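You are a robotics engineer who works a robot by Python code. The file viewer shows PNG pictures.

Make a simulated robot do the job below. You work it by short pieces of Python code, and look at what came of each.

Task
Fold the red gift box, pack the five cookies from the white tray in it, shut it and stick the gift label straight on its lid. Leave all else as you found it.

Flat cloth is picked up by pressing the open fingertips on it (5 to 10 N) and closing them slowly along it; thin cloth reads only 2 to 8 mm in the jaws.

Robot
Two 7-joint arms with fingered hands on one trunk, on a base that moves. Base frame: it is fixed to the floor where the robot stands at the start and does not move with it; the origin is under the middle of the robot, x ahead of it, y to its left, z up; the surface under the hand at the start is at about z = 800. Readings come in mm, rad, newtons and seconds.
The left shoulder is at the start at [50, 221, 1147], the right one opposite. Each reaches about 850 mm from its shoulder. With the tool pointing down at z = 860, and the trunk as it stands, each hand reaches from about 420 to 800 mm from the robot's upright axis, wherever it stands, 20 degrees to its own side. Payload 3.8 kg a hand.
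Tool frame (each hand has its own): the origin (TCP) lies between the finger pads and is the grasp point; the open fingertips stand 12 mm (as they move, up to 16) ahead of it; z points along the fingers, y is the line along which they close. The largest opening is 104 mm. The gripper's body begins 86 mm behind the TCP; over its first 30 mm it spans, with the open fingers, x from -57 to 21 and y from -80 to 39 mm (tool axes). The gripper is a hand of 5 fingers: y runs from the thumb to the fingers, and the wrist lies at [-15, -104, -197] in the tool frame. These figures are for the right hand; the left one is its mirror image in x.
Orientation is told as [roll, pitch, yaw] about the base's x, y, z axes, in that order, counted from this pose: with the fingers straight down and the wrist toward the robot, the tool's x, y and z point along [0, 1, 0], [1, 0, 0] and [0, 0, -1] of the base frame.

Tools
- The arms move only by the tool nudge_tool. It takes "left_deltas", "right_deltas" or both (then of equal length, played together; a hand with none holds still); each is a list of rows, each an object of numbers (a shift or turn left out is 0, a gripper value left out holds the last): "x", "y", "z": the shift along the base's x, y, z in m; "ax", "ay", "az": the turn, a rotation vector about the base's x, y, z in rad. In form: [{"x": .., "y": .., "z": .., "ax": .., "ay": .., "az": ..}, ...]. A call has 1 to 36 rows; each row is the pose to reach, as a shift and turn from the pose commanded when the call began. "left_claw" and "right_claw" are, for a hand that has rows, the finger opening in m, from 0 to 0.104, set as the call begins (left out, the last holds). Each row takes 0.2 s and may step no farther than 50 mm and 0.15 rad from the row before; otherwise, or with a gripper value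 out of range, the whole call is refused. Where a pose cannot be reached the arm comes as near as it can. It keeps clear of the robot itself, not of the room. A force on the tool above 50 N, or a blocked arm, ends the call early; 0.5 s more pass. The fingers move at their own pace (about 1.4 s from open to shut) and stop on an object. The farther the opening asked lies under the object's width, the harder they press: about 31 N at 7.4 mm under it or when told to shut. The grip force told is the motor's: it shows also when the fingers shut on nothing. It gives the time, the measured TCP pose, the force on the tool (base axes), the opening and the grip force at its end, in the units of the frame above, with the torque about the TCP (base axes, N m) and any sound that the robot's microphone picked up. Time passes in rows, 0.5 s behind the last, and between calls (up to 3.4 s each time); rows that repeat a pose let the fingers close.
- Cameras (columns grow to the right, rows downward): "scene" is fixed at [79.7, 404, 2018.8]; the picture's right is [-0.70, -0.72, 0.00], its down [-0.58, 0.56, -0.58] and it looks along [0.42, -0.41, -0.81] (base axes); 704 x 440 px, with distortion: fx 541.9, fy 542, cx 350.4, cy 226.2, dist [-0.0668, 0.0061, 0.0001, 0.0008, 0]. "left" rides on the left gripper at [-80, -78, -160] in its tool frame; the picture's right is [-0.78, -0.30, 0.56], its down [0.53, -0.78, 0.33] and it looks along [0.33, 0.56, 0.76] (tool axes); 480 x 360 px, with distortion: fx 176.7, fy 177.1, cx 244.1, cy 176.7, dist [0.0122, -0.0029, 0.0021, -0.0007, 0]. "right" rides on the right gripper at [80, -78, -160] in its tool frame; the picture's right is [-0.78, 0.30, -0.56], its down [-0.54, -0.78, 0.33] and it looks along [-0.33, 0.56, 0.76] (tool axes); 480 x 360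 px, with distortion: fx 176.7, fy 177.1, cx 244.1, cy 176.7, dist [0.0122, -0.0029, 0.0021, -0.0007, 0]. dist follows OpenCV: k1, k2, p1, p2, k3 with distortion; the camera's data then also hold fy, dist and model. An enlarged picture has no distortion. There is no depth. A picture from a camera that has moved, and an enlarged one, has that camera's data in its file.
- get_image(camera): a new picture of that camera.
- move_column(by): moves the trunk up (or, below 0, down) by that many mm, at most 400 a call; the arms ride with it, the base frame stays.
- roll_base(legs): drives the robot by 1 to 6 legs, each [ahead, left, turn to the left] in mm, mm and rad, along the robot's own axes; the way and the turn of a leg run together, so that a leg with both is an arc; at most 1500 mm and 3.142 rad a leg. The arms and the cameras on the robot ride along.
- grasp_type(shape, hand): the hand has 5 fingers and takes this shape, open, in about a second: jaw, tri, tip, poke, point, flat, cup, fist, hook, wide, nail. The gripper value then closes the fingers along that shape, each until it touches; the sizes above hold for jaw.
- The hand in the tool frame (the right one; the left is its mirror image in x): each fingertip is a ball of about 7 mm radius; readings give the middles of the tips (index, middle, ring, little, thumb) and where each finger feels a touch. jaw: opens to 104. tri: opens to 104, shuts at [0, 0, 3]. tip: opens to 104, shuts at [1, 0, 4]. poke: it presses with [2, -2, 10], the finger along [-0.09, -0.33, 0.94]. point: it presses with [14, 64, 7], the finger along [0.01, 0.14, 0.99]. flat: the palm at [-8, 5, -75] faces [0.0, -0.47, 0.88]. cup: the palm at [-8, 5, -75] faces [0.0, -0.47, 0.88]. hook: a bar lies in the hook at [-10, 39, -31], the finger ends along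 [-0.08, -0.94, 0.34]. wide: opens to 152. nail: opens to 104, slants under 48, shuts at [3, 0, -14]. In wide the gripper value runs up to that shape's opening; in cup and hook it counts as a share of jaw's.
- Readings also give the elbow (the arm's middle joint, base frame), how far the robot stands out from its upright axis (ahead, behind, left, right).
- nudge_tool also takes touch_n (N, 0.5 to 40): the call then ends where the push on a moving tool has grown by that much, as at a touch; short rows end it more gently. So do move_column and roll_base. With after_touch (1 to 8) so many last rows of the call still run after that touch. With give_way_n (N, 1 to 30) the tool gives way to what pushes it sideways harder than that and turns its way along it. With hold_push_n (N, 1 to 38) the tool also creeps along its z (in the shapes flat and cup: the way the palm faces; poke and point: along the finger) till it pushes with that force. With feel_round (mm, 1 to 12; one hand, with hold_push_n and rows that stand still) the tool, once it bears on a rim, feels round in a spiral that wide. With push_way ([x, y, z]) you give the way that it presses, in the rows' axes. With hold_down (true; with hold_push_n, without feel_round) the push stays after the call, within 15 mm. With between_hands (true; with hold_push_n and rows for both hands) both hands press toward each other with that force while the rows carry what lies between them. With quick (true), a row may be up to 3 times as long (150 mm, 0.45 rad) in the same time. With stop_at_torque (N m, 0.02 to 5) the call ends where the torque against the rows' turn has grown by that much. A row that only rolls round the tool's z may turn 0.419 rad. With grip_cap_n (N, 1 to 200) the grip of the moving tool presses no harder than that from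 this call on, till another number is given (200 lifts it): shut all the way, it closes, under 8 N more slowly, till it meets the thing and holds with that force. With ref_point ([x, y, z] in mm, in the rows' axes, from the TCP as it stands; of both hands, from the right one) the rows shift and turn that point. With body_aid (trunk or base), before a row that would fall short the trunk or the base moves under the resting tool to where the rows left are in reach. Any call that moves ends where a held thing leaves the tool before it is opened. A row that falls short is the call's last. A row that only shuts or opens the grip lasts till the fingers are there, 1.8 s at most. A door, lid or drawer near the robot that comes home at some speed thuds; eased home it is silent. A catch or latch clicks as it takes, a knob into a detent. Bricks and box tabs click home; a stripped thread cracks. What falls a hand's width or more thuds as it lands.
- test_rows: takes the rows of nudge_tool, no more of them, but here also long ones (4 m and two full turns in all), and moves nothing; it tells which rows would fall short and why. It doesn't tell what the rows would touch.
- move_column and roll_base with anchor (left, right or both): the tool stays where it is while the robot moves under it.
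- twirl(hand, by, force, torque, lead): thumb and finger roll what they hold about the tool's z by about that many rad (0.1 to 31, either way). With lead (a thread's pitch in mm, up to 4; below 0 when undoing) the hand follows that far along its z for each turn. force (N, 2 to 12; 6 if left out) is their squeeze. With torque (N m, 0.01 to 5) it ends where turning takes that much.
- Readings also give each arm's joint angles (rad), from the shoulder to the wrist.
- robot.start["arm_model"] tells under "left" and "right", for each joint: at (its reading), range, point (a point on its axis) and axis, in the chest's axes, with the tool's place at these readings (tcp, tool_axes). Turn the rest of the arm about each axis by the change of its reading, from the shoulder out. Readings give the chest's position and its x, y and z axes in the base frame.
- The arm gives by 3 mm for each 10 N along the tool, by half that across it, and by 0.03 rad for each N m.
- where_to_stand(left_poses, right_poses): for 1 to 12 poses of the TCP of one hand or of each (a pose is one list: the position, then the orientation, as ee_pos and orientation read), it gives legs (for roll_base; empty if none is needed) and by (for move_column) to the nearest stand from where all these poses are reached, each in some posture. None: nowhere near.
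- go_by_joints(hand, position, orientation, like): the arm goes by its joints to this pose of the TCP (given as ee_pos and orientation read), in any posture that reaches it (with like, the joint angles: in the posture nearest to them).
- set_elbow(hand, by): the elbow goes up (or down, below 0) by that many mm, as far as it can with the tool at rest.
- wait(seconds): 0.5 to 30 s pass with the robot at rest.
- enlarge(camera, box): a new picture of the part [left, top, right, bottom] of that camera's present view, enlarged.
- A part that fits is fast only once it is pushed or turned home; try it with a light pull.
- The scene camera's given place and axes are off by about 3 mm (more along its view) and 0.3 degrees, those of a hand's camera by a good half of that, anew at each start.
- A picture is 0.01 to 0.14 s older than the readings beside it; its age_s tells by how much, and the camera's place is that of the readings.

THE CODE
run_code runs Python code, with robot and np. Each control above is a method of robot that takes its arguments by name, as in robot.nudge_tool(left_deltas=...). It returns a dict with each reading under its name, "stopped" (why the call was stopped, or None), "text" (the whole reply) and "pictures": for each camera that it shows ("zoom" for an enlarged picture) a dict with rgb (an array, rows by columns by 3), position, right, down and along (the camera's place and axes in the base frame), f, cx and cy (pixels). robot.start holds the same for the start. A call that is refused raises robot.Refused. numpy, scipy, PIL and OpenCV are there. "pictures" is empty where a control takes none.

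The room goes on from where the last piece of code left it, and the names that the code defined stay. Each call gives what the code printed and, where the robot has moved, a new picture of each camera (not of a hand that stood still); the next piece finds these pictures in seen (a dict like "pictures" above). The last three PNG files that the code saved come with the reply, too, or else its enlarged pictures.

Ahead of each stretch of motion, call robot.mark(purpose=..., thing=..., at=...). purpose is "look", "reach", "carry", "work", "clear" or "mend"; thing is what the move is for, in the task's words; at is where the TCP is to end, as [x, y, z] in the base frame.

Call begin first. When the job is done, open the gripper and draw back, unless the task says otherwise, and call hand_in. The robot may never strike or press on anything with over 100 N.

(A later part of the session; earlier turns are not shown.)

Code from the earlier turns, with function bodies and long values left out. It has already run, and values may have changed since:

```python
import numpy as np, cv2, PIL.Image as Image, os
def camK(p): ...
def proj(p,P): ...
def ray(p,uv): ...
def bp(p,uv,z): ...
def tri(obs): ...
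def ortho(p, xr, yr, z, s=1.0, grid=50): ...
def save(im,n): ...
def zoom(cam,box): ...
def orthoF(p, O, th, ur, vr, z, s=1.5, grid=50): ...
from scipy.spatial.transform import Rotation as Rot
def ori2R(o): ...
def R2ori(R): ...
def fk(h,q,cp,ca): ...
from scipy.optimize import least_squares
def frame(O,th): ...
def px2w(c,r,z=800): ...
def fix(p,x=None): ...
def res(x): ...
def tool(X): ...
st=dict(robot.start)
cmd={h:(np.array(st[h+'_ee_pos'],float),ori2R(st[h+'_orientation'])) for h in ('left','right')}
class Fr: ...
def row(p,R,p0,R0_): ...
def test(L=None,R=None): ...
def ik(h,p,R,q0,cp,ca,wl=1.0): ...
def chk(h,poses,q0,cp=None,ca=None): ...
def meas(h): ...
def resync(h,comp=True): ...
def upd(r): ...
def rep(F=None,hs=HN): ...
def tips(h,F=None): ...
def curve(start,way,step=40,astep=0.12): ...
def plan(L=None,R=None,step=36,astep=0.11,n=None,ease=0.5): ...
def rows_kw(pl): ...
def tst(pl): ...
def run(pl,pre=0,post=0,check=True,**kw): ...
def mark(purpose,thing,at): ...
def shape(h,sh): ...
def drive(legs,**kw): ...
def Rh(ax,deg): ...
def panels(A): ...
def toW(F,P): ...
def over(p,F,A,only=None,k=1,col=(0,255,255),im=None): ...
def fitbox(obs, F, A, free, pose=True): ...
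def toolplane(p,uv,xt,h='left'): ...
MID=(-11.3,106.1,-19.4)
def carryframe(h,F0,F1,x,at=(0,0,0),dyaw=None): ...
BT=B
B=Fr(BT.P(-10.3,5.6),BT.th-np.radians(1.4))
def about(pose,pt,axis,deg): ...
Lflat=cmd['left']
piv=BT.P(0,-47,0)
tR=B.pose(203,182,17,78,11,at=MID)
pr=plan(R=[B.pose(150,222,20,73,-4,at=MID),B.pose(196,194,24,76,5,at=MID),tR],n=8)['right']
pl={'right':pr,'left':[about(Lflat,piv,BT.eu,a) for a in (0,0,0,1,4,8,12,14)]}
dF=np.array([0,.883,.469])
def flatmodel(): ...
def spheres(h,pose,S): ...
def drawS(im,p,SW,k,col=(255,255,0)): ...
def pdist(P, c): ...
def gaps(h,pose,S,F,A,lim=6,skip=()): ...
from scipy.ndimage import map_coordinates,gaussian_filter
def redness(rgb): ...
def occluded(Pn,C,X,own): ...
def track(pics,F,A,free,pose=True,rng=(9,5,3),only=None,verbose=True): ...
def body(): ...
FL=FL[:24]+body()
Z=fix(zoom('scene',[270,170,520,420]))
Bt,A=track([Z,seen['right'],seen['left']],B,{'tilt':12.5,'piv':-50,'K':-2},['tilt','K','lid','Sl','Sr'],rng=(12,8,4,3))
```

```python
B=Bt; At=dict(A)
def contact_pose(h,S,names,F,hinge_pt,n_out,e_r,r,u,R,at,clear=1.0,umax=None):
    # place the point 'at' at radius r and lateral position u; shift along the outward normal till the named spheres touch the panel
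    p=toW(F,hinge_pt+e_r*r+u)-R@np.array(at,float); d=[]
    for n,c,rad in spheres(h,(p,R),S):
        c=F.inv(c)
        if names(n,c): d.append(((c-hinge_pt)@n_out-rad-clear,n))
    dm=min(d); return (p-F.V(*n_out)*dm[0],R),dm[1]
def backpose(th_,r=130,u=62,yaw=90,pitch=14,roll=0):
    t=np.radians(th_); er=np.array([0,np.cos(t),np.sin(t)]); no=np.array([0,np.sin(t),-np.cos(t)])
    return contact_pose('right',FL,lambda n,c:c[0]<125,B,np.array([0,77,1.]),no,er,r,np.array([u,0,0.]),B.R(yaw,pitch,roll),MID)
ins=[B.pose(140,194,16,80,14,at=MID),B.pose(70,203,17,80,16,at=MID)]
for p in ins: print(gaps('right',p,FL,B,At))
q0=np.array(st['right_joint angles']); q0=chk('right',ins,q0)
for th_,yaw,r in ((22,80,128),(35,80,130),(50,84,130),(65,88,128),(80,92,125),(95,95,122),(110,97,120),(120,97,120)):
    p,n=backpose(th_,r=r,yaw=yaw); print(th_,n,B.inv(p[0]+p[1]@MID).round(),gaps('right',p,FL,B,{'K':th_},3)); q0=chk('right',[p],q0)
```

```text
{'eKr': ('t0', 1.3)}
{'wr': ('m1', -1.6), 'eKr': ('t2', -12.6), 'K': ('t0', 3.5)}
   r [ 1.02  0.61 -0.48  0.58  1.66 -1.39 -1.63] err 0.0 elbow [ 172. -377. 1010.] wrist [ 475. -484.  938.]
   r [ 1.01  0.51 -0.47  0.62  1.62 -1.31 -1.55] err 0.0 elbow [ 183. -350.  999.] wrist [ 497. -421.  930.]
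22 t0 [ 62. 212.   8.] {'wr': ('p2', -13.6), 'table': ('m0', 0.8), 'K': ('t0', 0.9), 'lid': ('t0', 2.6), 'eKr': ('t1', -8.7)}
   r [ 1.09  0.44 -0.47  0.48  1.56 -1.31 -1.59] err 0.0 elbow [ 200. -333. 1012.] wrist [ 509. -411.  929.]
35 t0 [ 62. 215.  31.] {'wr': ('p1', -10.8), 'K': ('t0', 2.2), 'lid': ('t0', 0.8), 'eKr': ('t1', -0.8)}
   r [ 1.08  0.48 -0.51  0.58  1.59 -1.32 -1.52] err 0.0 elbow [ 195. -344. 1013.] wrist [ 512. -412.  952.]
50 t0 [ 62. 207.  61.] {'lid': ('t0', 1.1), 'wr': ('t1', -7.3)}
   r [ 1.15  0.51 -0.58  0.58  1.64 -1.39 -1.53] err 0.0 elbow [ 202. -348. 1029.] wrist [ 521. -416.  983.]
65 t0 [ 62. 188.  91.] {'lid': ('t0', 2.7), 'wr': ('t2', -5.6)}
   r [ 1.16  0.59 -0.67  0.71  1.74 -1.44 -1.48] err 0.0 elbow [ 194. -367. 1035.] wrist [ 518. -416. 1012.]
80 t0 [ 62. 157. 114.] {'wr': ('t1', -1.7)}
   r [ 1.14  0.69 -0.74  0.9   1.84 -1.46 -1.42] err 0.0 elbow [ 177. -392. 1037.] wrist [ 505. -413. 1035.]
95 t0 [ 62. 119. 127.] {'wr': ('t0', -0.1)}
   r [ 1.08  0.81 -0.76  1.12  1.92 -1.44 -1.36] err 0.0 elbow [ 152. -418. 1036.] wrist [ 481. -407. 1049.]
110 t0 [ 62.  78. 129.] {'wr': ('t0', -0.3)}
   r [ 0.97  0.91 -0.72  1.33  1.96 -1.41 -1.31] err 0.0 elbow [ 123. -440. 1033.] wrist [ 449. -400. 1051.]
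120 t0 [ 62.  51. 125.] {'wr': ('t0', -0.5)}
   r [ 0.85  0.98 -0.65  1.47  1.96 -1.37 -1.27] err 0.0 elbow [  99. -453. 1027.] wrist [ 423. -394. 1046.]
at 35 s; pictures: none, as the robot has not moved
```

```python
MW=np.array([11.3,84.,-13.5])
pr=plan(R=[B.pose(140,194,17,80,14,at=MID),B.pose(82,204,19,80,16,at=MID),backpose(30,r=128,u=72,yaw=80)[0],backpose(38,r=128,u=64,yaw=81)[0]],n=13,ease=0.3)['right']
tL=B.pose(30,30,9.5,-38,-2.5,at=MW)
c,_=curve(cmd['left'],[tL]); xs=[0]*7+[.06,.22,.45,.7,.9,1]
pl={'right':pr,'left':[c(x) for x in xs]}
for p in pr: print(B.inv(p[0]+p[1]@MID).round())
mark('work','red gift box',pr[-1][0])
run(pl); rep()
run({'left':[cmd['left']]*3},hold_push_n=11,hold_down=True,push_way=[0,0,-1],check=False); rep(); print(tips('left'),tips('right'))
Z=fix(zoom('scene',[260,150,520,420]))
B,A=track([Z],B,{'K':36},['K','lid','eKr','wr'],rng=(14,8,4,3)); save(over(Z,B,A,k=1.5),'o1.png')
```

```text
[189. 190.  17.]
[179. 191.  17.]
[168. 191.  17.]
[156. 192.  17.]
[144. 193.  17.]
[131. 195.  17.]
[117. 196.  18.]
[104. 197.  18.]
[ 92. 200.  19.]
[ 82. 204.  19.]
[ 74. 212.  20.]
[ 68. 214.  26.]
[ 64. 213.  35.]
t 37.6 stopped: None
  left uvw [-12.8 -43.3   4.8] ypr [-37.3   0.4   0.1] err [ 0.2 -0.3  5.1] F [-1.8  0.6 10.5] M [-0.68, -0.78, 0.21] w 152.2 0.0 q [ 0.91  0.47 -1.15  1.88  0.67 -1.14  0.36]
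  right uvw [162.1 184.4 -12.7] ypr [82.  12.6 -0.3] err [-2.1 -2.4 -3.7] F [ 1.5 -0.5 -5.3] M [-0.12, -0.12, 0.03] w 96.0 0.0 q [ 1.12  0.49 -0.55  0.55  1.6  -1.34 -1.54]
  | left_touch: [-, [16.9, 92.6, -9.6], -, -, -]
  | right_touch: [[12.8, 61.0, -66.0], -, -, -, [27.1, 26.5, -71.1]]
t 38.8 stopped: None
  left uvw [-11.1 -43.    5.7] ypr [-37.5   0.6   0. ] err [0.2 0.  3.1] F [-0.3  1.5 10.4] M [-0.63, -0.77, 0.1] w 152.2 0.2 q [ 0.91  0.47 -1.15  1.88  0.67 -1.14  0.36]
  right uvw [162.1 186.8 -13.6] ypr [81.9 12.5 -0.3] err [ 0.2 -2.9 -4.6] F [ 0.6 -0.1 -5.5] M [-0.19, -0.12, 0.02] w 0.0 0.0 q [ 1.12  0.49 -0.55  0.56  1.6  -1.34 -1.54]
  | left_mean force: [2.32, 0.15, 11.36]
  | left_touch: [-, [13.5, 85.7, -6.2], -, -, -]
  | right_mean force: [-0.18, -0.67, -5.05]
  | right_touch: [[13.1, 56.9, -69.6], -, -, -, [38.6, 41.6, -65.9]]
[[  43.6   18.4   21.2]
 [  32.    26.9   20. ]
 [  16.7   39.4   23.8]
 [  -0.4   46.3   44.7]
 [ -61.7 -110.1   20.6]] [[ 71.8 187.8  32.2]
 [ 65.3 211.9  29.9]
 [ 77.5 232.7  31.3]
 [105.2 249.7  35.4]
 [112.4 152.   44.2]]
shift [-7.4  0.3  3.7] {'K': 39.4, 'lid': 1.6, 'eKr': 0.0, 'wr': 13.6} n 93 med 0.88
at 39 s; pictures: scene, right, left, o1.png
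```

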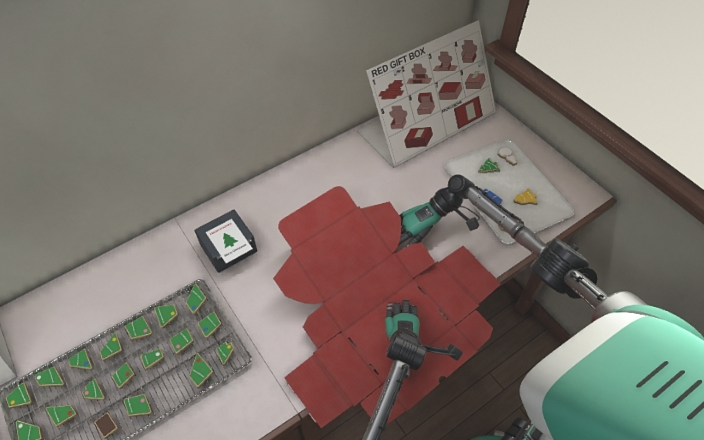

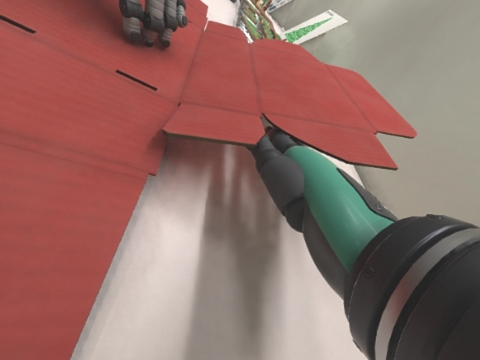

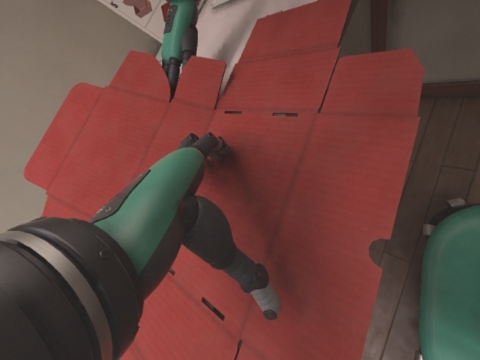

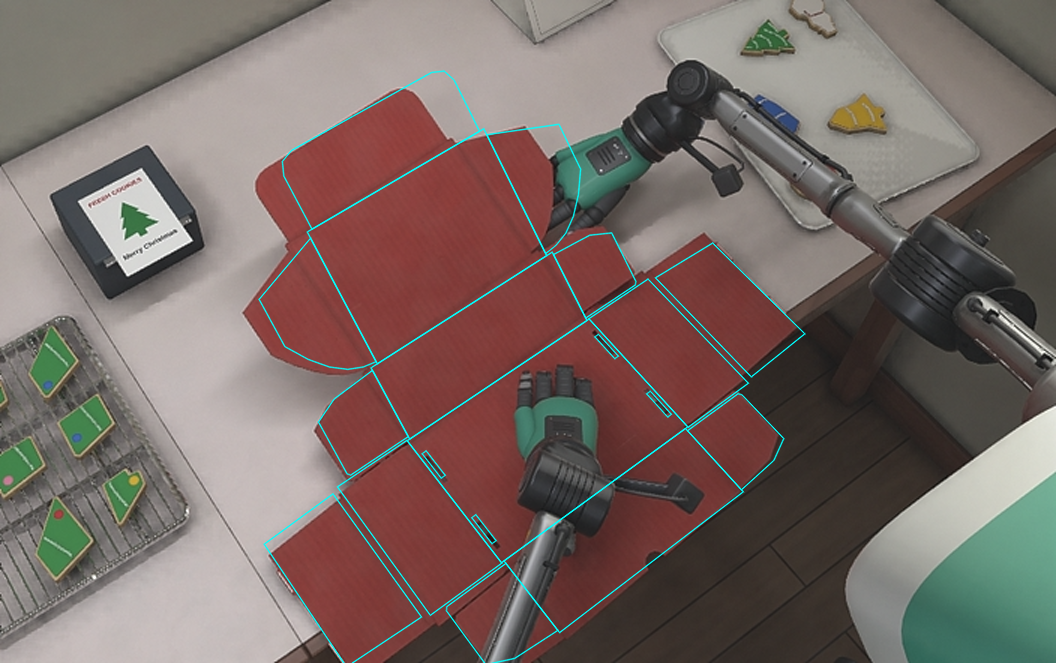

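```python
B=Bt
def score(pics,F,A):
    # share of model surface samples that look red, and of red pixels covered by the model
    tot=0
    for p in pics:
        if '_rd' not in p: p['_rd']=(redness(gaussian_filter(p['rgb'].astype(float),(1,1,0)))>0.40)[::2,::2]
        m=np.zeros(p['_rd'].shape,np.uint8)
        for k,P in panels(A).items():
            if k.startswith('slot'): continue
            uv=proj(p,toW(F,P))
            if abs(uv).max()<5000: cv2.fillConvexPoly(m,np.round(uv*8).astype(np.int32),1,8,4)
        tot+=(p['_rd']&(m==0)).sum()+0.5*((~p['_rd'])&(m==1)).sum()
    return tot
def coarse(pics,F,A,free,pose=True,steps=(8,4,2,1)):
    x=np.r_[0,0,0,[A.get(k,0.) for k in free]].astype(float)
    def un(x):
        A2=dict(A); A2.update({k:float(x[3+i]) for i,k in enumerate(free)}); return Fr(F.P(x[0],x[1]),F.th+np.radians(x[2])),A2
    best=score(pics,*un(x)); sc=np.r_[.7,.7,.25,[0.3 if k=='tilt' else 1 for k in free]]
    for s_ in steps:
        for it in range(8):
            imp=False
            for i in range(0 if pose else 3,len(x)):
                for d in (1,-1):
                    y=x.copy(); y[i]+=d*s_*sc[i]; v=score(pics,*un(y))
                    if v<best: best=v;x=y;imp=True;break
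            if not imp: break
    print('coarse',x[:3].round(1),dict(zip(free,x[3:].round(1))),best); return un(x)
Bc,A=coarse([Z],B,{'tilt':7,'piv':-48,'K':26,'wr':20,'eKr':10},['tilt','K','lid','wr','eKr'])
Bc,A=track([Z,seen['right']],Bc,A,['tilt','K','lid','wr','eKr','tuck'],rng=(8,5,3))
save(over(Z,Bc,A,k=1.5),'o1.png'); save(over(seen['right'],Bc,A,k=2),'o2.png'); print(BT.inv(Bc.o),np.degrees(Bc.th-BT.th))
```

```text
coarse [-7.7 -2.1  6. ] {'tilt': np.float64(3.1), 'K': np.float64(19.0), 'lid': np.float64(2.0), 'wr': np.float64(41.0), 'eKr': np.float64(23.0)} 1611.0
shift [-1.3 -1.1  0.3] {'tilt': 6.0, 'K': 17.7, 'lid': 2.5, 'wr': 33.8, 'eKr': 18.6, 'tuck': -5.4} n 274 med 0.54
[-17.55641728  -1.34935846   0.        ] 3.721331911255753
at 39 s; pictures: o1.png, o2.png
```

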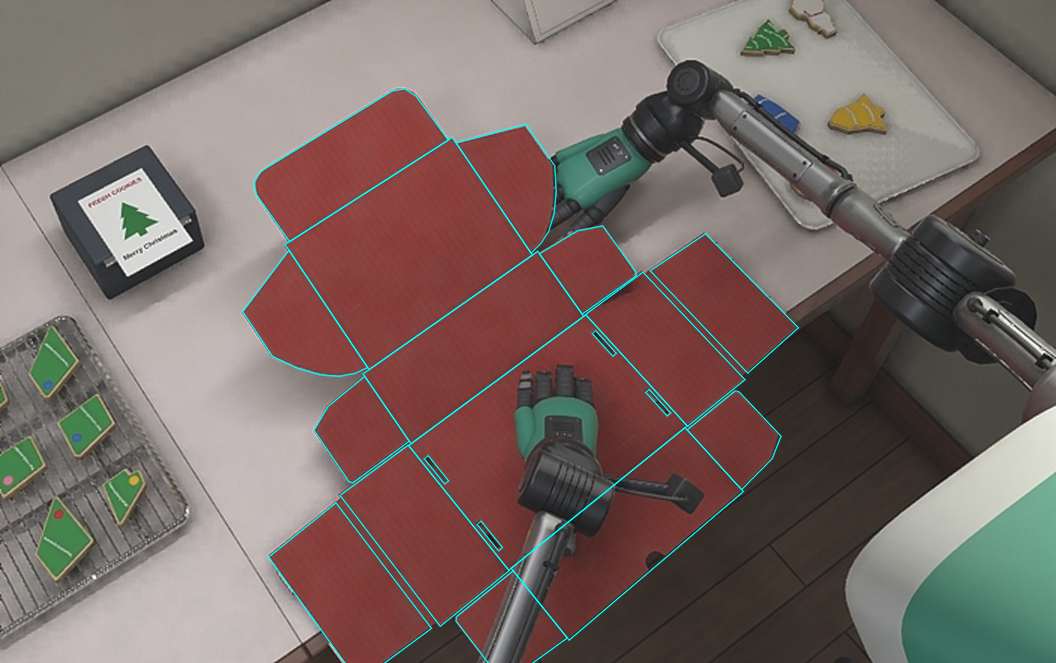

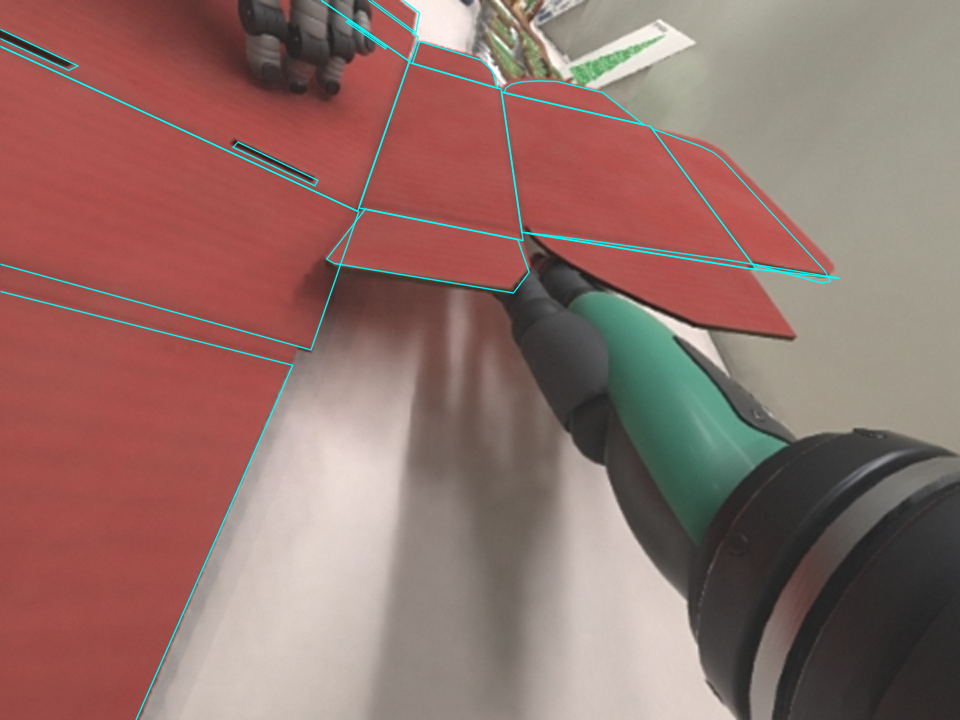

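```python
A['wr']=10;A['tuck']=0
Bc,A=track([Z,seen['right']],Bc,A,['tilt','K','lid','wr','eKr','tuck'],rng=(8,5,3)); B=Bc
mark('work','red gift box',backpose(110,r=128,yaw=97)[0][0])
run({'left':[cmd['left']]*3},hold_push_n=19,hold_down=True,push_way=[0,0,-1],check=False); rep(); print(tips('left'))
way=[backpose(t_,r=r_,yaw=y_,u=62)[0] for t_,y_,r_ in ((50,80,130),(65,85,132),(80,90,130),(95,94,128),(110,96,126))]
print(gaps('left',meas('left'),FL[24:],B,{'K':125},25))
run(plan(R=way,step=22),post=2); rep(); print(tips('left'),tips('right'))
Z=fix(zoom('scene',[260,170,520,430])); ZR=robot.get_image(camera='right')['pictures']['right']
Bc,A=coarse([Z],B,{'K':105,'wr':10,'eKr':8},['K','lid'])
Bc,A=track([Z,ZR],Bc,A,['K','lid','wr','eKr'],rng=(8,5,3)); save(over(Z,Bc,A,k=1.5),'o1.png'); save(over(ZR,Bc,A,k=2),'o2.png')
```

```text
shift [ 0.1 -0.2  0.1] {'tilt': 5.6, 'K': 20.4, 'lid': -0.5, 'wr': 11.2, 'eKr': 17.8, 'tuck': -0.3} n 340 med 0.66
t 39.9 stopped: None
  left uvw [ -6.8 -38.8   1.7] ypr [-44.1   0.8   0.2] err [ 0.2 -0.   3.5] F [ 0.2  1.5 11.8] M [-0.7, -0.81, 0.04] w 152.1 0.1 q [ 0.9   0.47 -1.16  1.87  0.66 -1.12  0.36]
  right uvw [191.6 169.9 -13.8] ypr [75.5 12.5 -0.3] err [-0.1 -3.4 -4.8] F [ 0.6  0.4 -5.5] M [-0.16, -0.13, 0.0] w 0.0 0.0 q [ 1.12  0.49 -0.55  0.56  1.6  -1.34 -1.54]
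  | left_mean force: [0.84, -0.24, 12.45]
  | left_touch: [-, [12.6, 85.8, -6.1], -, -, -]
  | right_mean force: [-0.09, -1.07, -5.29]
  | right_touch: [[14.0, 55.2, -70.8], -, -, -, [47.7, 57.3, -51.5]]
[[ 54.5  15.7  17.4]
 [ 41.8  27.7  16.2]
 [ 30.3  39.7  20.1]
 [ 14.   48.4  41. ]
 [-64.8 -99.8  16.3]]
{'lid': ('w2', 2.4), 'tuck': ('w2', -8.5), 'wl': ('w2', 9.6)}
t 42.8 stopped: None
  left uvw [ -6.  -39.8  -4.3] ypr [-44.5   1.3  -0. ] err [-0.8 -0.7 -2.5] F [-0.3 -2.  18.1] M [-0.82, -0.89, -0.14] w 152.2 0.0 q [ 0.89  0.47 -1.16  1.87  0.66 -1.1   0.34]
  right uvw [161.3  73.5  88.7] ypr [96.5 12.7  0. ] err [-2.6 -0.1 -1.9] F [-0.9  1.9  1. ] M [0.03, 0.15, -0.09] w 0.0 0.1 q [ 0.97  0.71 -0.53  1.21  1.74 -1.62 -1.34]
  | left_mean force: [-1.56, 0.62, 17.39]
  | left_touch: [-, [8.9, 87.5, -6.9], -, -, [0.6, -84.5, -9.1]]
  | right_mean force: [1.08, 0.49, 1.23]
  | right_touch: [-, -, -, -, [45.4, 58.7, -39.6]]
[[ 55.6  14.3  12.1]
 [ 44.7  26.3  11.2]
 [ 31.5  38.5  14.7]
 [ 15.1  47.2  35.5]
 [-64.9 -99.6  10.4]] [[ 74.1  52.1 133.4]
 [ 61.3  73.5 132.3]
 [ 67.8  96.7 133.6]
 [ 91.5 120.6 137.1]
 [121.2  29.4 147.4]]
coarse [-0.7  0.   3. ] {'K': np.float64(125.0), 'lid': np.float64(7.0)} 1970.5
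shift [ 2.  -1.9  0. ] {'K': 125.2, 'lid': 8.0, 'wr': 6.0, 'eKr': -2.1} n 312 med 0.9
at 43 s; pictures: scene, right, left, o1.png, o2.png
```

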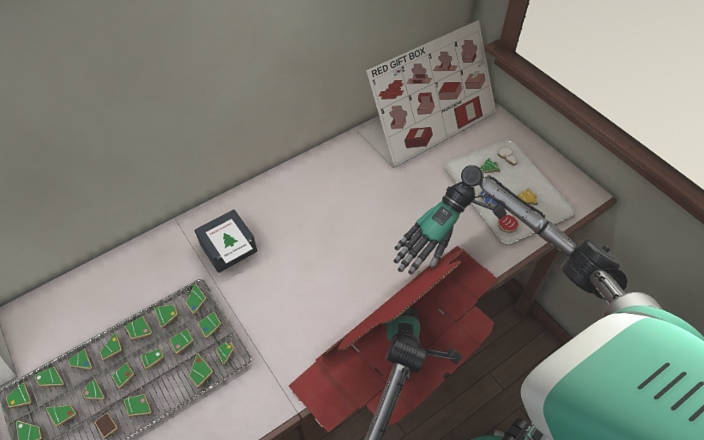

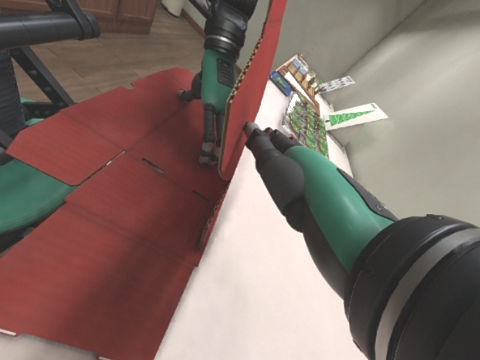

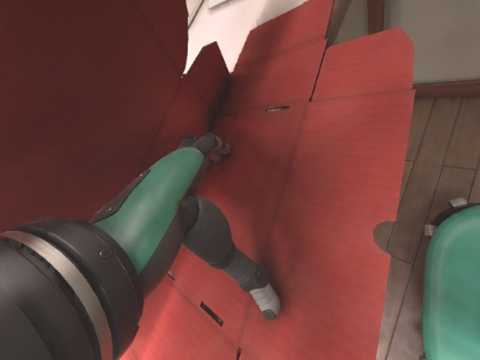

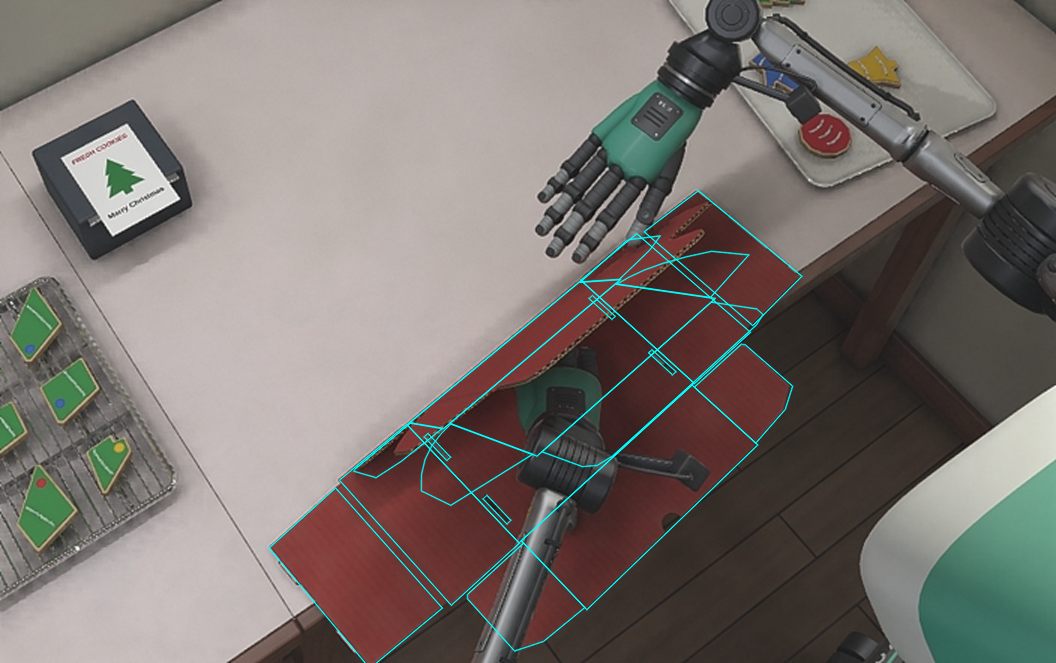

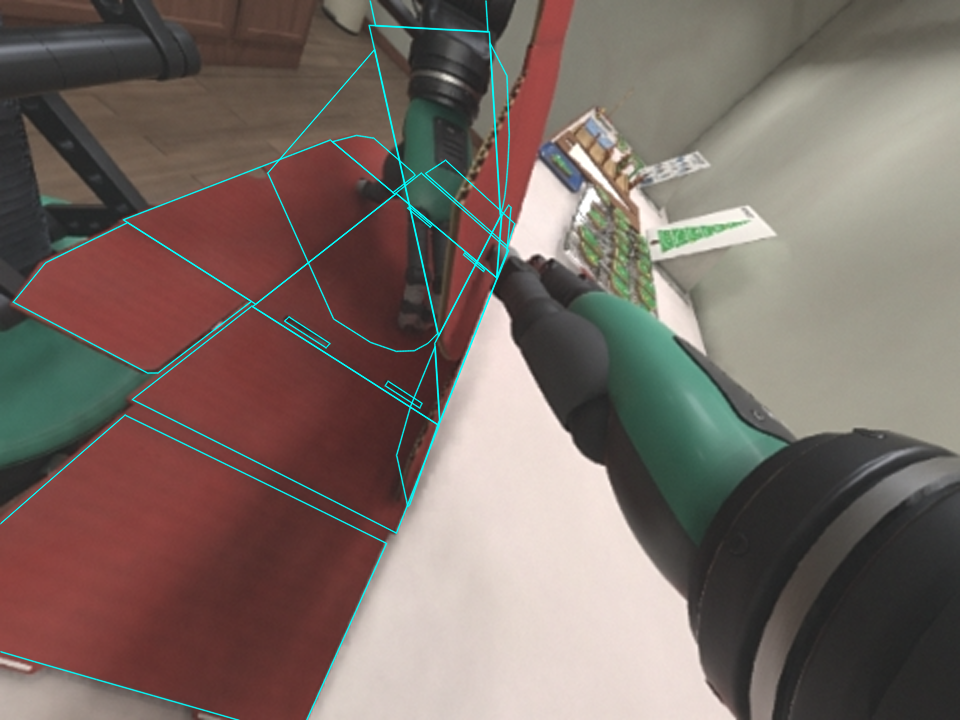

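```python
Bn=Bc
Bc,A=track([Z,ZR],Bn,{'K':112,'lid':0,'wr':3,'eKr':3},['K','lid','wr','eKr','tuck'],rng=(12,8,5,3)); save(over(Z,Bc,A,k=1.5),'o1.png'); save(over(ZR,Bc,A,k=2),'o2.png')
B=Bc; print(BT.inv(Bc.o),np.degrees(Bc.th-BT.th)); print(tips('right')); print(st['text'][-900:])
```

```text
shift [ 0.2 -0.7 -0.2] {'K': 108.2, 'lid': 4.0, 'wr': -0.9, 'eKr': 0.2, 'tuck': -10.5} n 344 med 0.71
[-15.73527856  -3.93885281   0.        ] 6.6886730219262125
[[ 75.1  50.9 133.4]
 [ 63.4  72.9 132.3]
 [ 71.1  95.7 133.6]
 [ 95.9 118.4 137.1]
 [121.   25.8 147.4]]
66, -1.1, 0.344]
left_elbow: [159.9, 330.5, 956.4]
right_ee_pos: [459.2, -234.2, 888.7]
right_orientation: [0.0, -0.221, 1.588]
right_ft_force: [2.0, 0.7, 1.0]
right_mean force: [1.08, 0.49, 1.23]
right_moment: [0.03, 0.15, -0.09]
right_grip_width: 0.0
right_grasp_force: 0.1
right_shape: flat
right_fingertips: [[11.4, 96.7, -24.1], [-11.3, 106.5, -20.8], [-33.6, 97.9, -24.0], [-54.7, 73.1, -33.2], [39.3, 56.6, -47.4]]
right_touch: [-, -, -, -, [45.4, 58.7, -39.6]]
right_joint angles: [0.967, 0.712, -0.532, 1.213, 1.742, -1.616, -1.337]
right_elbow: [156.0, -400.5, 1007.2]
right joints allow a turn about the tool's z of: [4.189, -1.571]
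trunk travel left (down, up): [-225.0, 231.0]
robot x, y, heading: [-82.7, 1.9, 0.004]
stands out: [606.0, 362.0, 398.0, 471.0]
chest position: [-74.5, -0.2, 1152.3]
chest axes: [[0.9903, 0.0009, -0.1391], [-0.0009, 1.0, -0.0004], [0.1391, 0.0005, 0.9903]]
at 43 s; pictures: o1.png, o2.png
```

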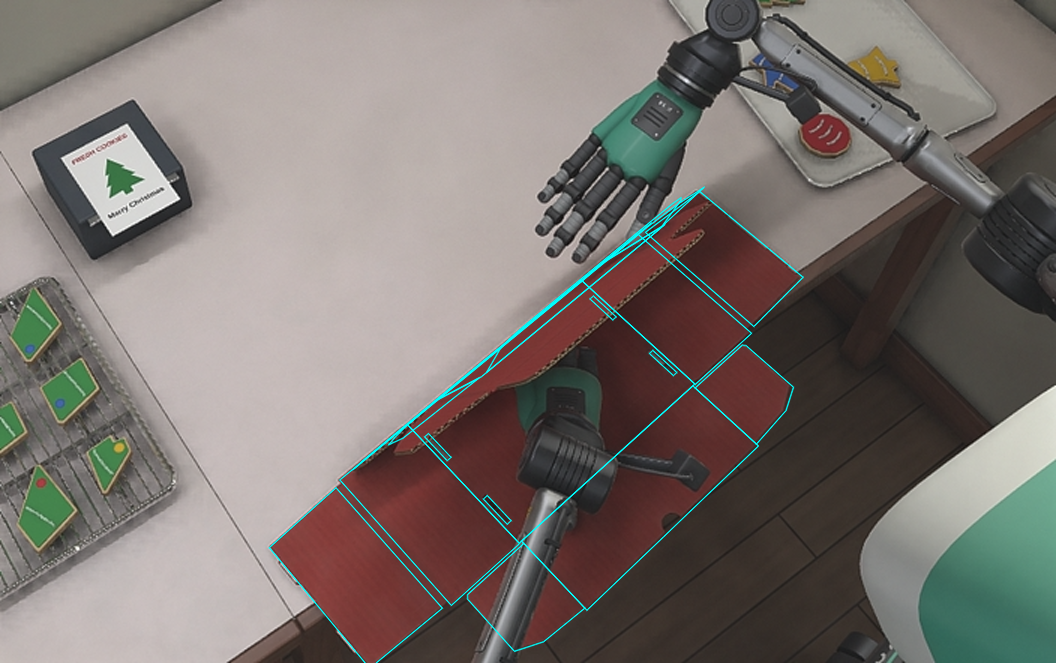

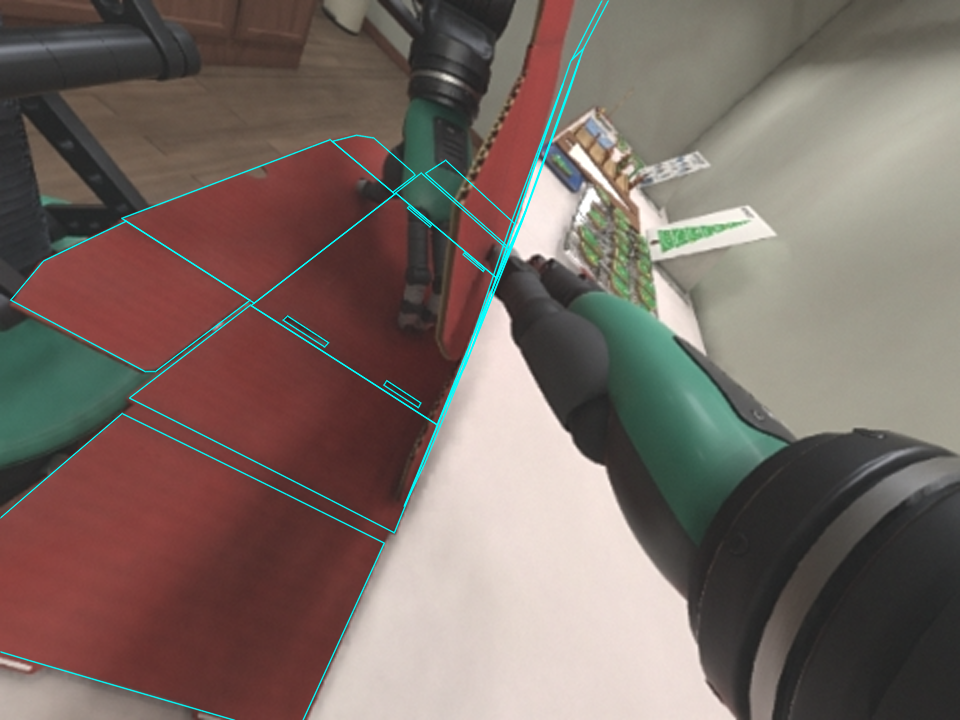

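```python
Bc,A=fitbox([(Z,'wr',6,(709/1.5,203/1.5)),(Z,'wl',6,(397/1.5,453/1.5)),(Z,'tuck',4,(680/1.5,250/1.5)),(ZR,'wr',5,(446/2,355/2))][:3],B,{'K':111,'lid':8,'wr':3,'eKr':5},['lid'],pose=False)
Bc,A=track([Z,ZR],B,A,['K','lid','wr','eKr','tuck'],pose=False,rng=(4,3))
save(over(Z,B,A,k=1.5,only=['K','lid','tuck','w','eK']),'o1.png'); save(over(ZR,B,A,k=2,only=['K','lid','tuck','w','eK']),'o2.png'); save(over(seen['left'],B,A,k=2),'o3.png')
```

```text
shift [0. 0. 0.] {'lid': 4.7} res [ 5.2 11.7 18.4]
shift [0. 0. 0.] {'K': 111.4, 'lid': 5.3, 'wr': 0.4, 'eKr': 5.8, 'tuck': -1.3} n 481 med 1.11
at 43 s; pictures: o1.png, o2.png, o3.png
```

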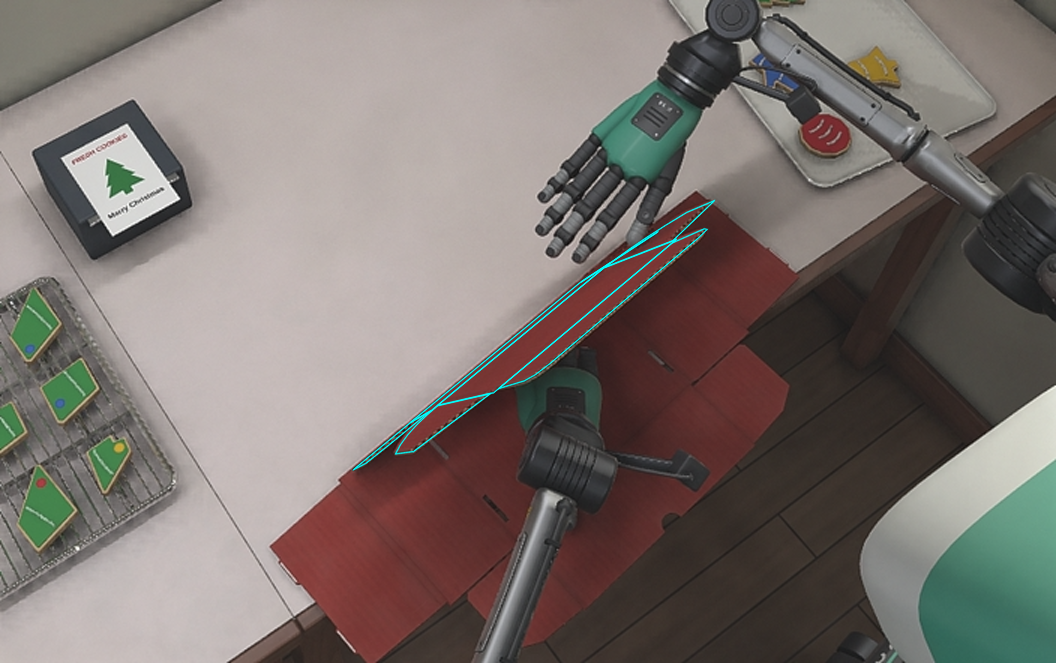

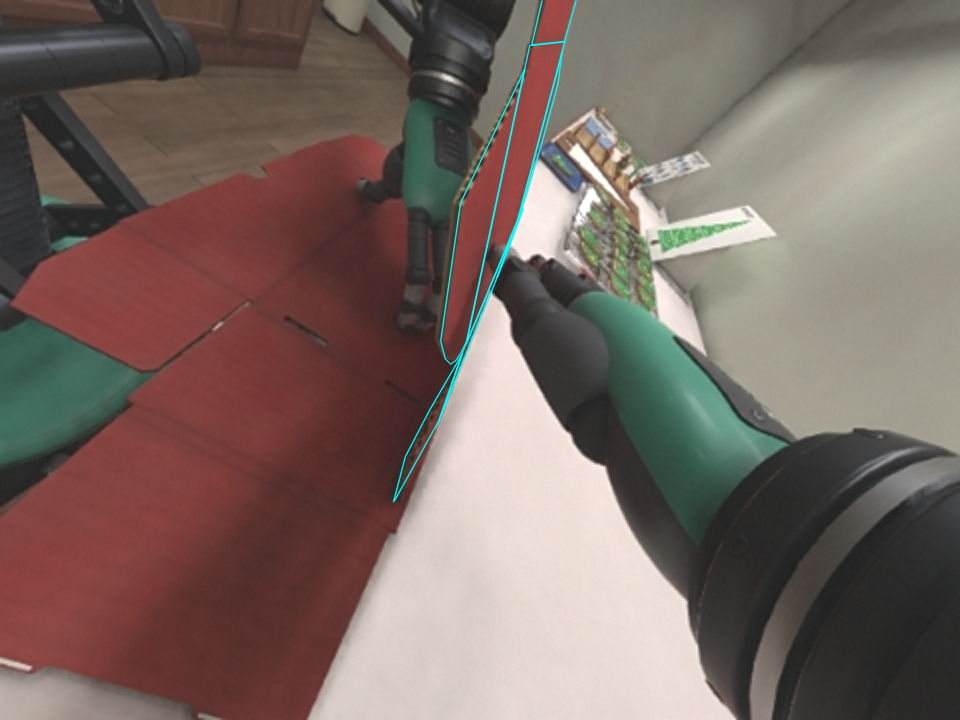

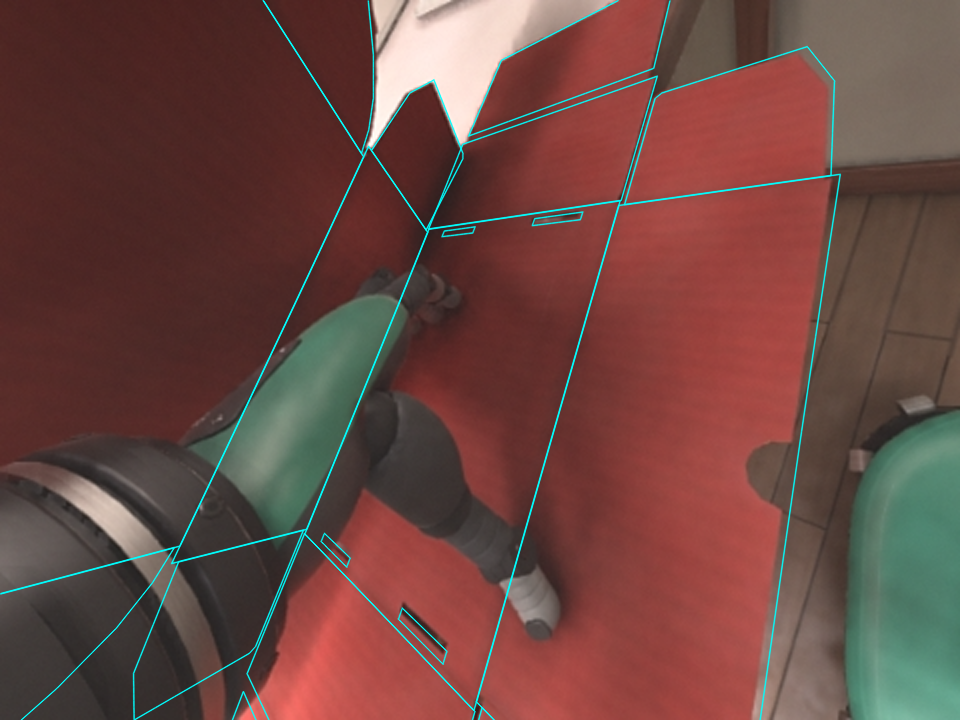

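```python
def backpose2(th_,r,u,yaw,pitch=14):
    t=np.radians(th_); er=np.array([0,np.cos(t),np.sin(t)]); no=np.array([0,np.sin(t),-np.cos(t)])
    return contact_pose('right',FL,lambda n,c:c[0]<192,B,np.array([0,77,1.]),no,er,r,np.array([u,0,0.]),B.R(yaw,pitch,0),MID)[0]
way=[backpose2(95,122,72,90),backpose2(80,105,95,84)]
mark('reach','red gift box',way[-1][0])
chk('right',way,np.array(st['right_joint angles']))
run(plan(R=way,step=22),post=1); rep(); print(tips('right'))
def look(box=[260,170,520,430]):
    global Z,ZR,ZL
    Z=fix(zoom('scene',box)); ZR=robot.get_image(camera='right')['pictures']['right']; ZL=robot.get_image(camera='left')['pictures']['left']
def show(A,only=None,F=None):
    F=F or B
    save(over(Z,F,A,k=1.5,only=only),'o1.png'); save(over(ZR,F,A,k=2,only=only),'o2.png'); save(over(ZL,F,A,k=2,only=only),'o3.png')
look([260,130,520,430])
_,A=coarse([Z],B,{'K':88,'lid':0,'wr':0,'eKr':6},['K','lid'],pose=False)
_,A=track([Z,ZR,ZL],B,A,['K','lid','wr','eKr','tuck'],pose=False,rng=(6,4,3)); show(A)
```

```text
r [ 1.19  0.68 -0.81  0.91  1.89 -1.53 -1.46] err 0.0 elbow [ 184. -388. 1045.] wrist [ 513. -393. 1049.]
   r [ 1.23  0.56 -0.76  0.61  1.8  -1.5  -1.58] err 0.0 elbow [ 205. -359. 1048.] wrist [ 527. -416. 1013.]
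t 45.3 stopped: None
  left uvw [ -9.2 -38.5  -5.6] ypr [-47.6   1.1   0.2] err [-2.4 -0.9 -3.8] F [-0.7 -3.1 18.8] M [-0.8, -0.9, -0.22] w 151.9 0.0 q [ 0.89  0.47 -1.16  1.87  0.66 -1.1   0.34]
  right uvw [192.1 143.3  44.5] ypr [84.7 12.6  0.3] err [-1.5 -0.5 -2.9] F [0.8 0.4 0.1] M [0.02, 0.06, -0.04] w 0.0 0.2 q [ 1.21  0.51 -0.58  0.59  1.61 -1.56 -1.58]
  | left_touch: [-, [8.4, 87.1, -5.8], -, -, [0.1, -84.2, -9.3]]
  | right_touch: [-, -, -, -, [48.5, 61.2, -48.8]]
[[102.4 140.2  89.2]
 [ 94.2 163.8  88. ]
 [105.3 185.2  89.1]
 [132.7 203.7  93.1]
 [142.6 106.6 103.3]]
coarse [0. 0. 0.] {'K': np.float64(80.0), 'lid': np.float64(1.0)} 1670.5
shift [0. 0. 0.] {'K': 78.7, 'lid': 2.2, 'wr': 1.3, 'eKr': 2.8, 'tuck': 1.5} n 370 med 0.81
at 45 s; pictures: scene, right, o1.png, o2.png, o3.png
```

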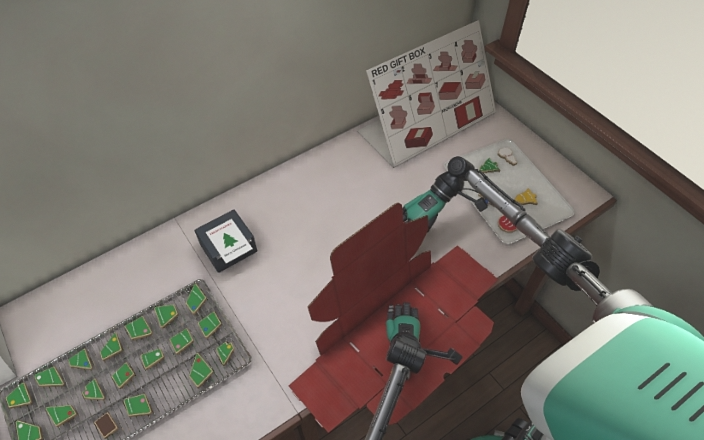

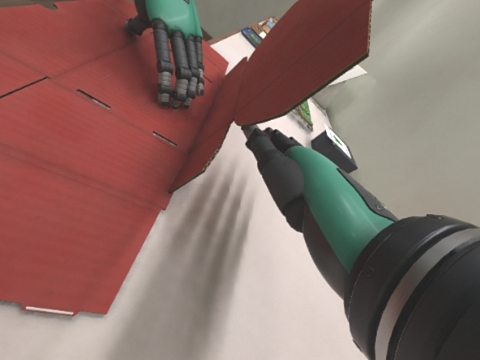

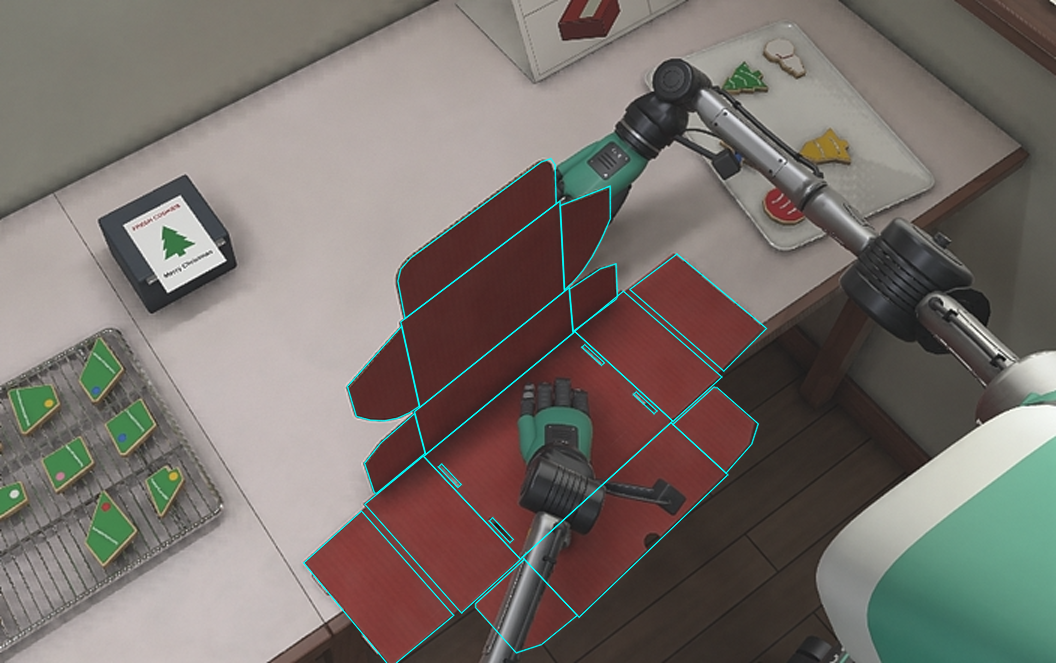

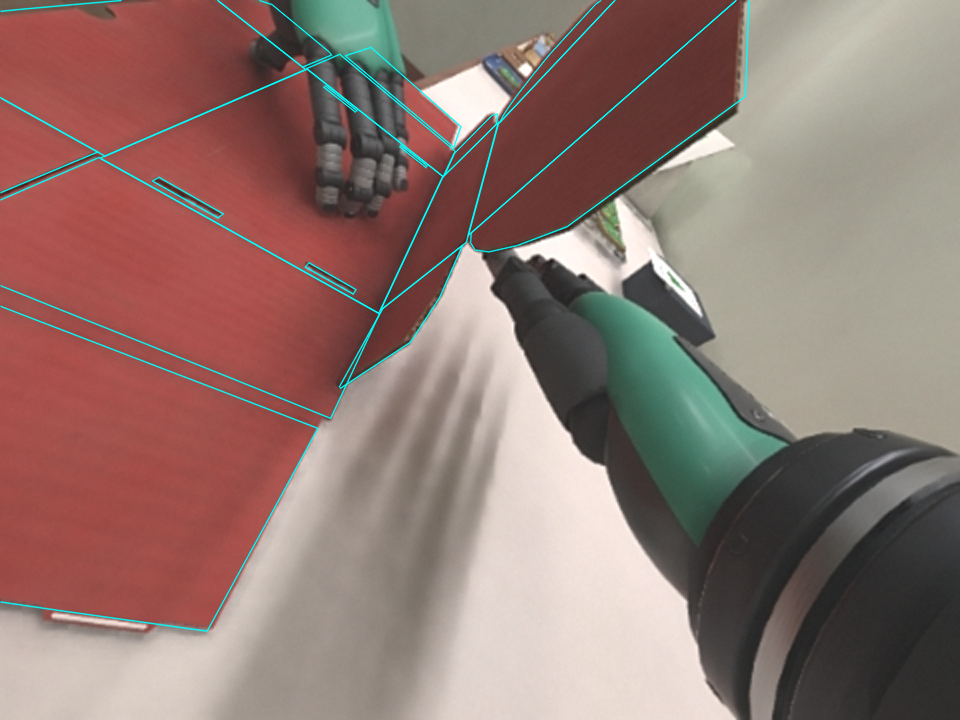

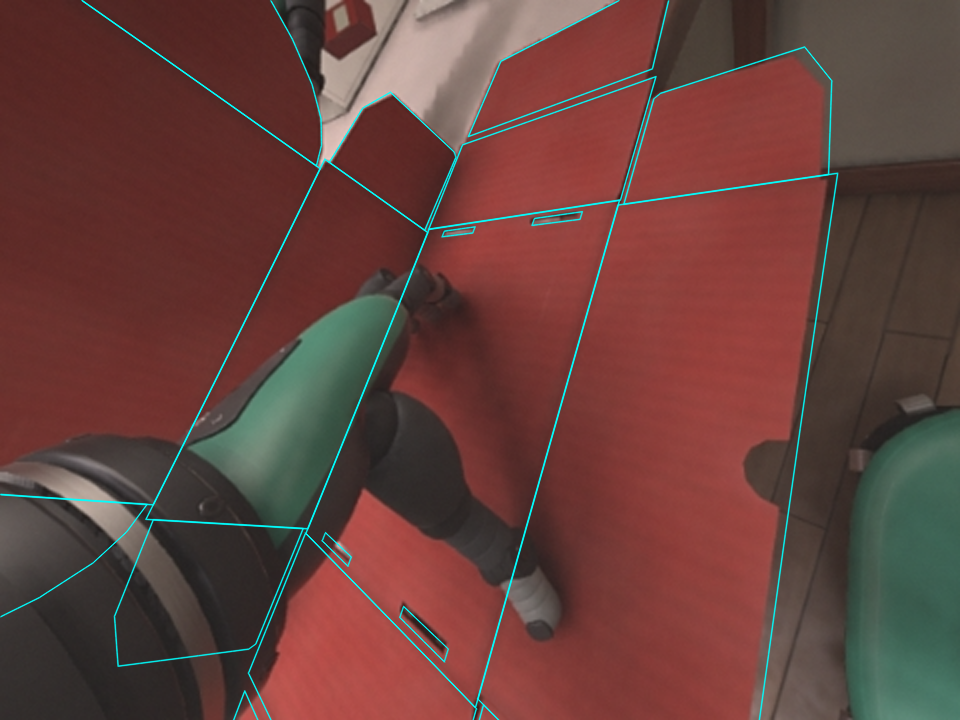

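```python
MIDL=(11.3,106.1,-19.4)
for yaw,pit,v in ((-30,8,28),(-40,10,25),(-45,12,22)):
    tL=B.pose(15,v,10,yaw,pit,at=MIDL)
    print(yaw,gaps('left',tL,FL,B,{'K':134,'lid':5},25),gaps('left',tL,FL,B,{'K':88,'eKr':132},25)); print(test(L=[tL]).split('\n')[0]); chk('left',[tL],np.array(st['left_joint angles']))
for t_ in (100,115,125,132):
    p=backpose2(t_,105,62,95); print(t_,tips('right')[1],B.inv(p[0]+p[1]@MID).round(),gaps('right',p,FL,B,{'K':t_},8)); chk('right',[p],np.array(st['right_joint angles']))
```

```text
-30 {'base': ('m0', 0.0), 'table': ('m0', 3.0), 'K': ('r0', 16.8), 'tuck': ('w2', 7.8)} {'base': ('m0', 0.0), 'table': ('m0', 3.0)}
every row is in reach
   l [ 0.64  0.53 -1.13  2.06  0.19 -1.13  0.73] err 0.0 elbow [104. 346. 921.] wrist [232.  45. 957.]
-40 {'base': ('m0', 0.0), 'table': ('m0', 3.0), 'K': ('r0', 16.3), 'F': ('t1', 24.5), 'lid': ('w1', 21.4), 'tuck': ('w2', 16.0), 'wl': ('w1', 21.0)} {'base': ('m0', 0.0), 'table': ('m0', 3.0), 'F': ('t1', 24.5)}
every row is in reach
   l [ 0.63  0.62 -1.08  2.04  0.37 -0.94  0.5 ] err 0.0 elbow [ 96. 370. 931.] wrist [250.  80. 949.]
-45 {'base': ('m0', 0.0), 'table': ('m0', 3.0), 'K': ('r0', 17.3), 'F': ('t1', 21.3), 'wl': ('w1', 22.0)} {'base': ('m0', 0.0), 'table': ('m0', 3.0), 'F': ('t1', 21.3)}
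every row is in reach
   l [ 0.62  0.66 -1.06  2.02  0.47 -0.83  0.36] err 0.0 elbow [ 91. 381. 936.] wrist [259.  98. 940.]
100 [ 94.2 163.8  88. ] [ 62. 109. 113.] {'lid': ('t0', 6.8), 'wr': ('t0', -0.2)}
   r [ 1.2   0.65 -0.85  0.87  1.91 -1.56 -1.54] err 0.0 elbow [ 190. -379. 1044.] wrist [ 519. -382. 1035.]
115 [ 94.2 163.8  88. ] [ 62.  73. 115.] {'lid': ('t0', 6.6), 'wr': ('t0', -0.4)}
   r [ 1.07  0.79 -0.8   1.15  1.94 -1.5  -1.44] err 0.0 elbow [ 155. -413. 1031.] wrist [ 482. -380. 1036.]
125 [ 94.2 163.8  88. ] [ 62.  48. 109.] {'lid': ('t0', 6.5), 'wr': ('t0', -0.6)}
   r [ 0.97  0.86 -0.76  1.3   1.95 -1.46 -1.4 ] err 0.0 elbow [ 132. -429. 1025.] wrist [ 458. -379. 1030.]
132 [ 94.2 163.8  88. ] [ 62.  31. 101.] {'lid': ('t0', 6.5), 'wr': ('t0', -0.7)}
   r [ 0.9   0.9  -0.73  1.38  1.95 -1.43 -1.39] err 0.0 elbow [ 117. -437. 1020.] wrist [ 441. -378. 1023.]
at 45 s; pictures: scene
```

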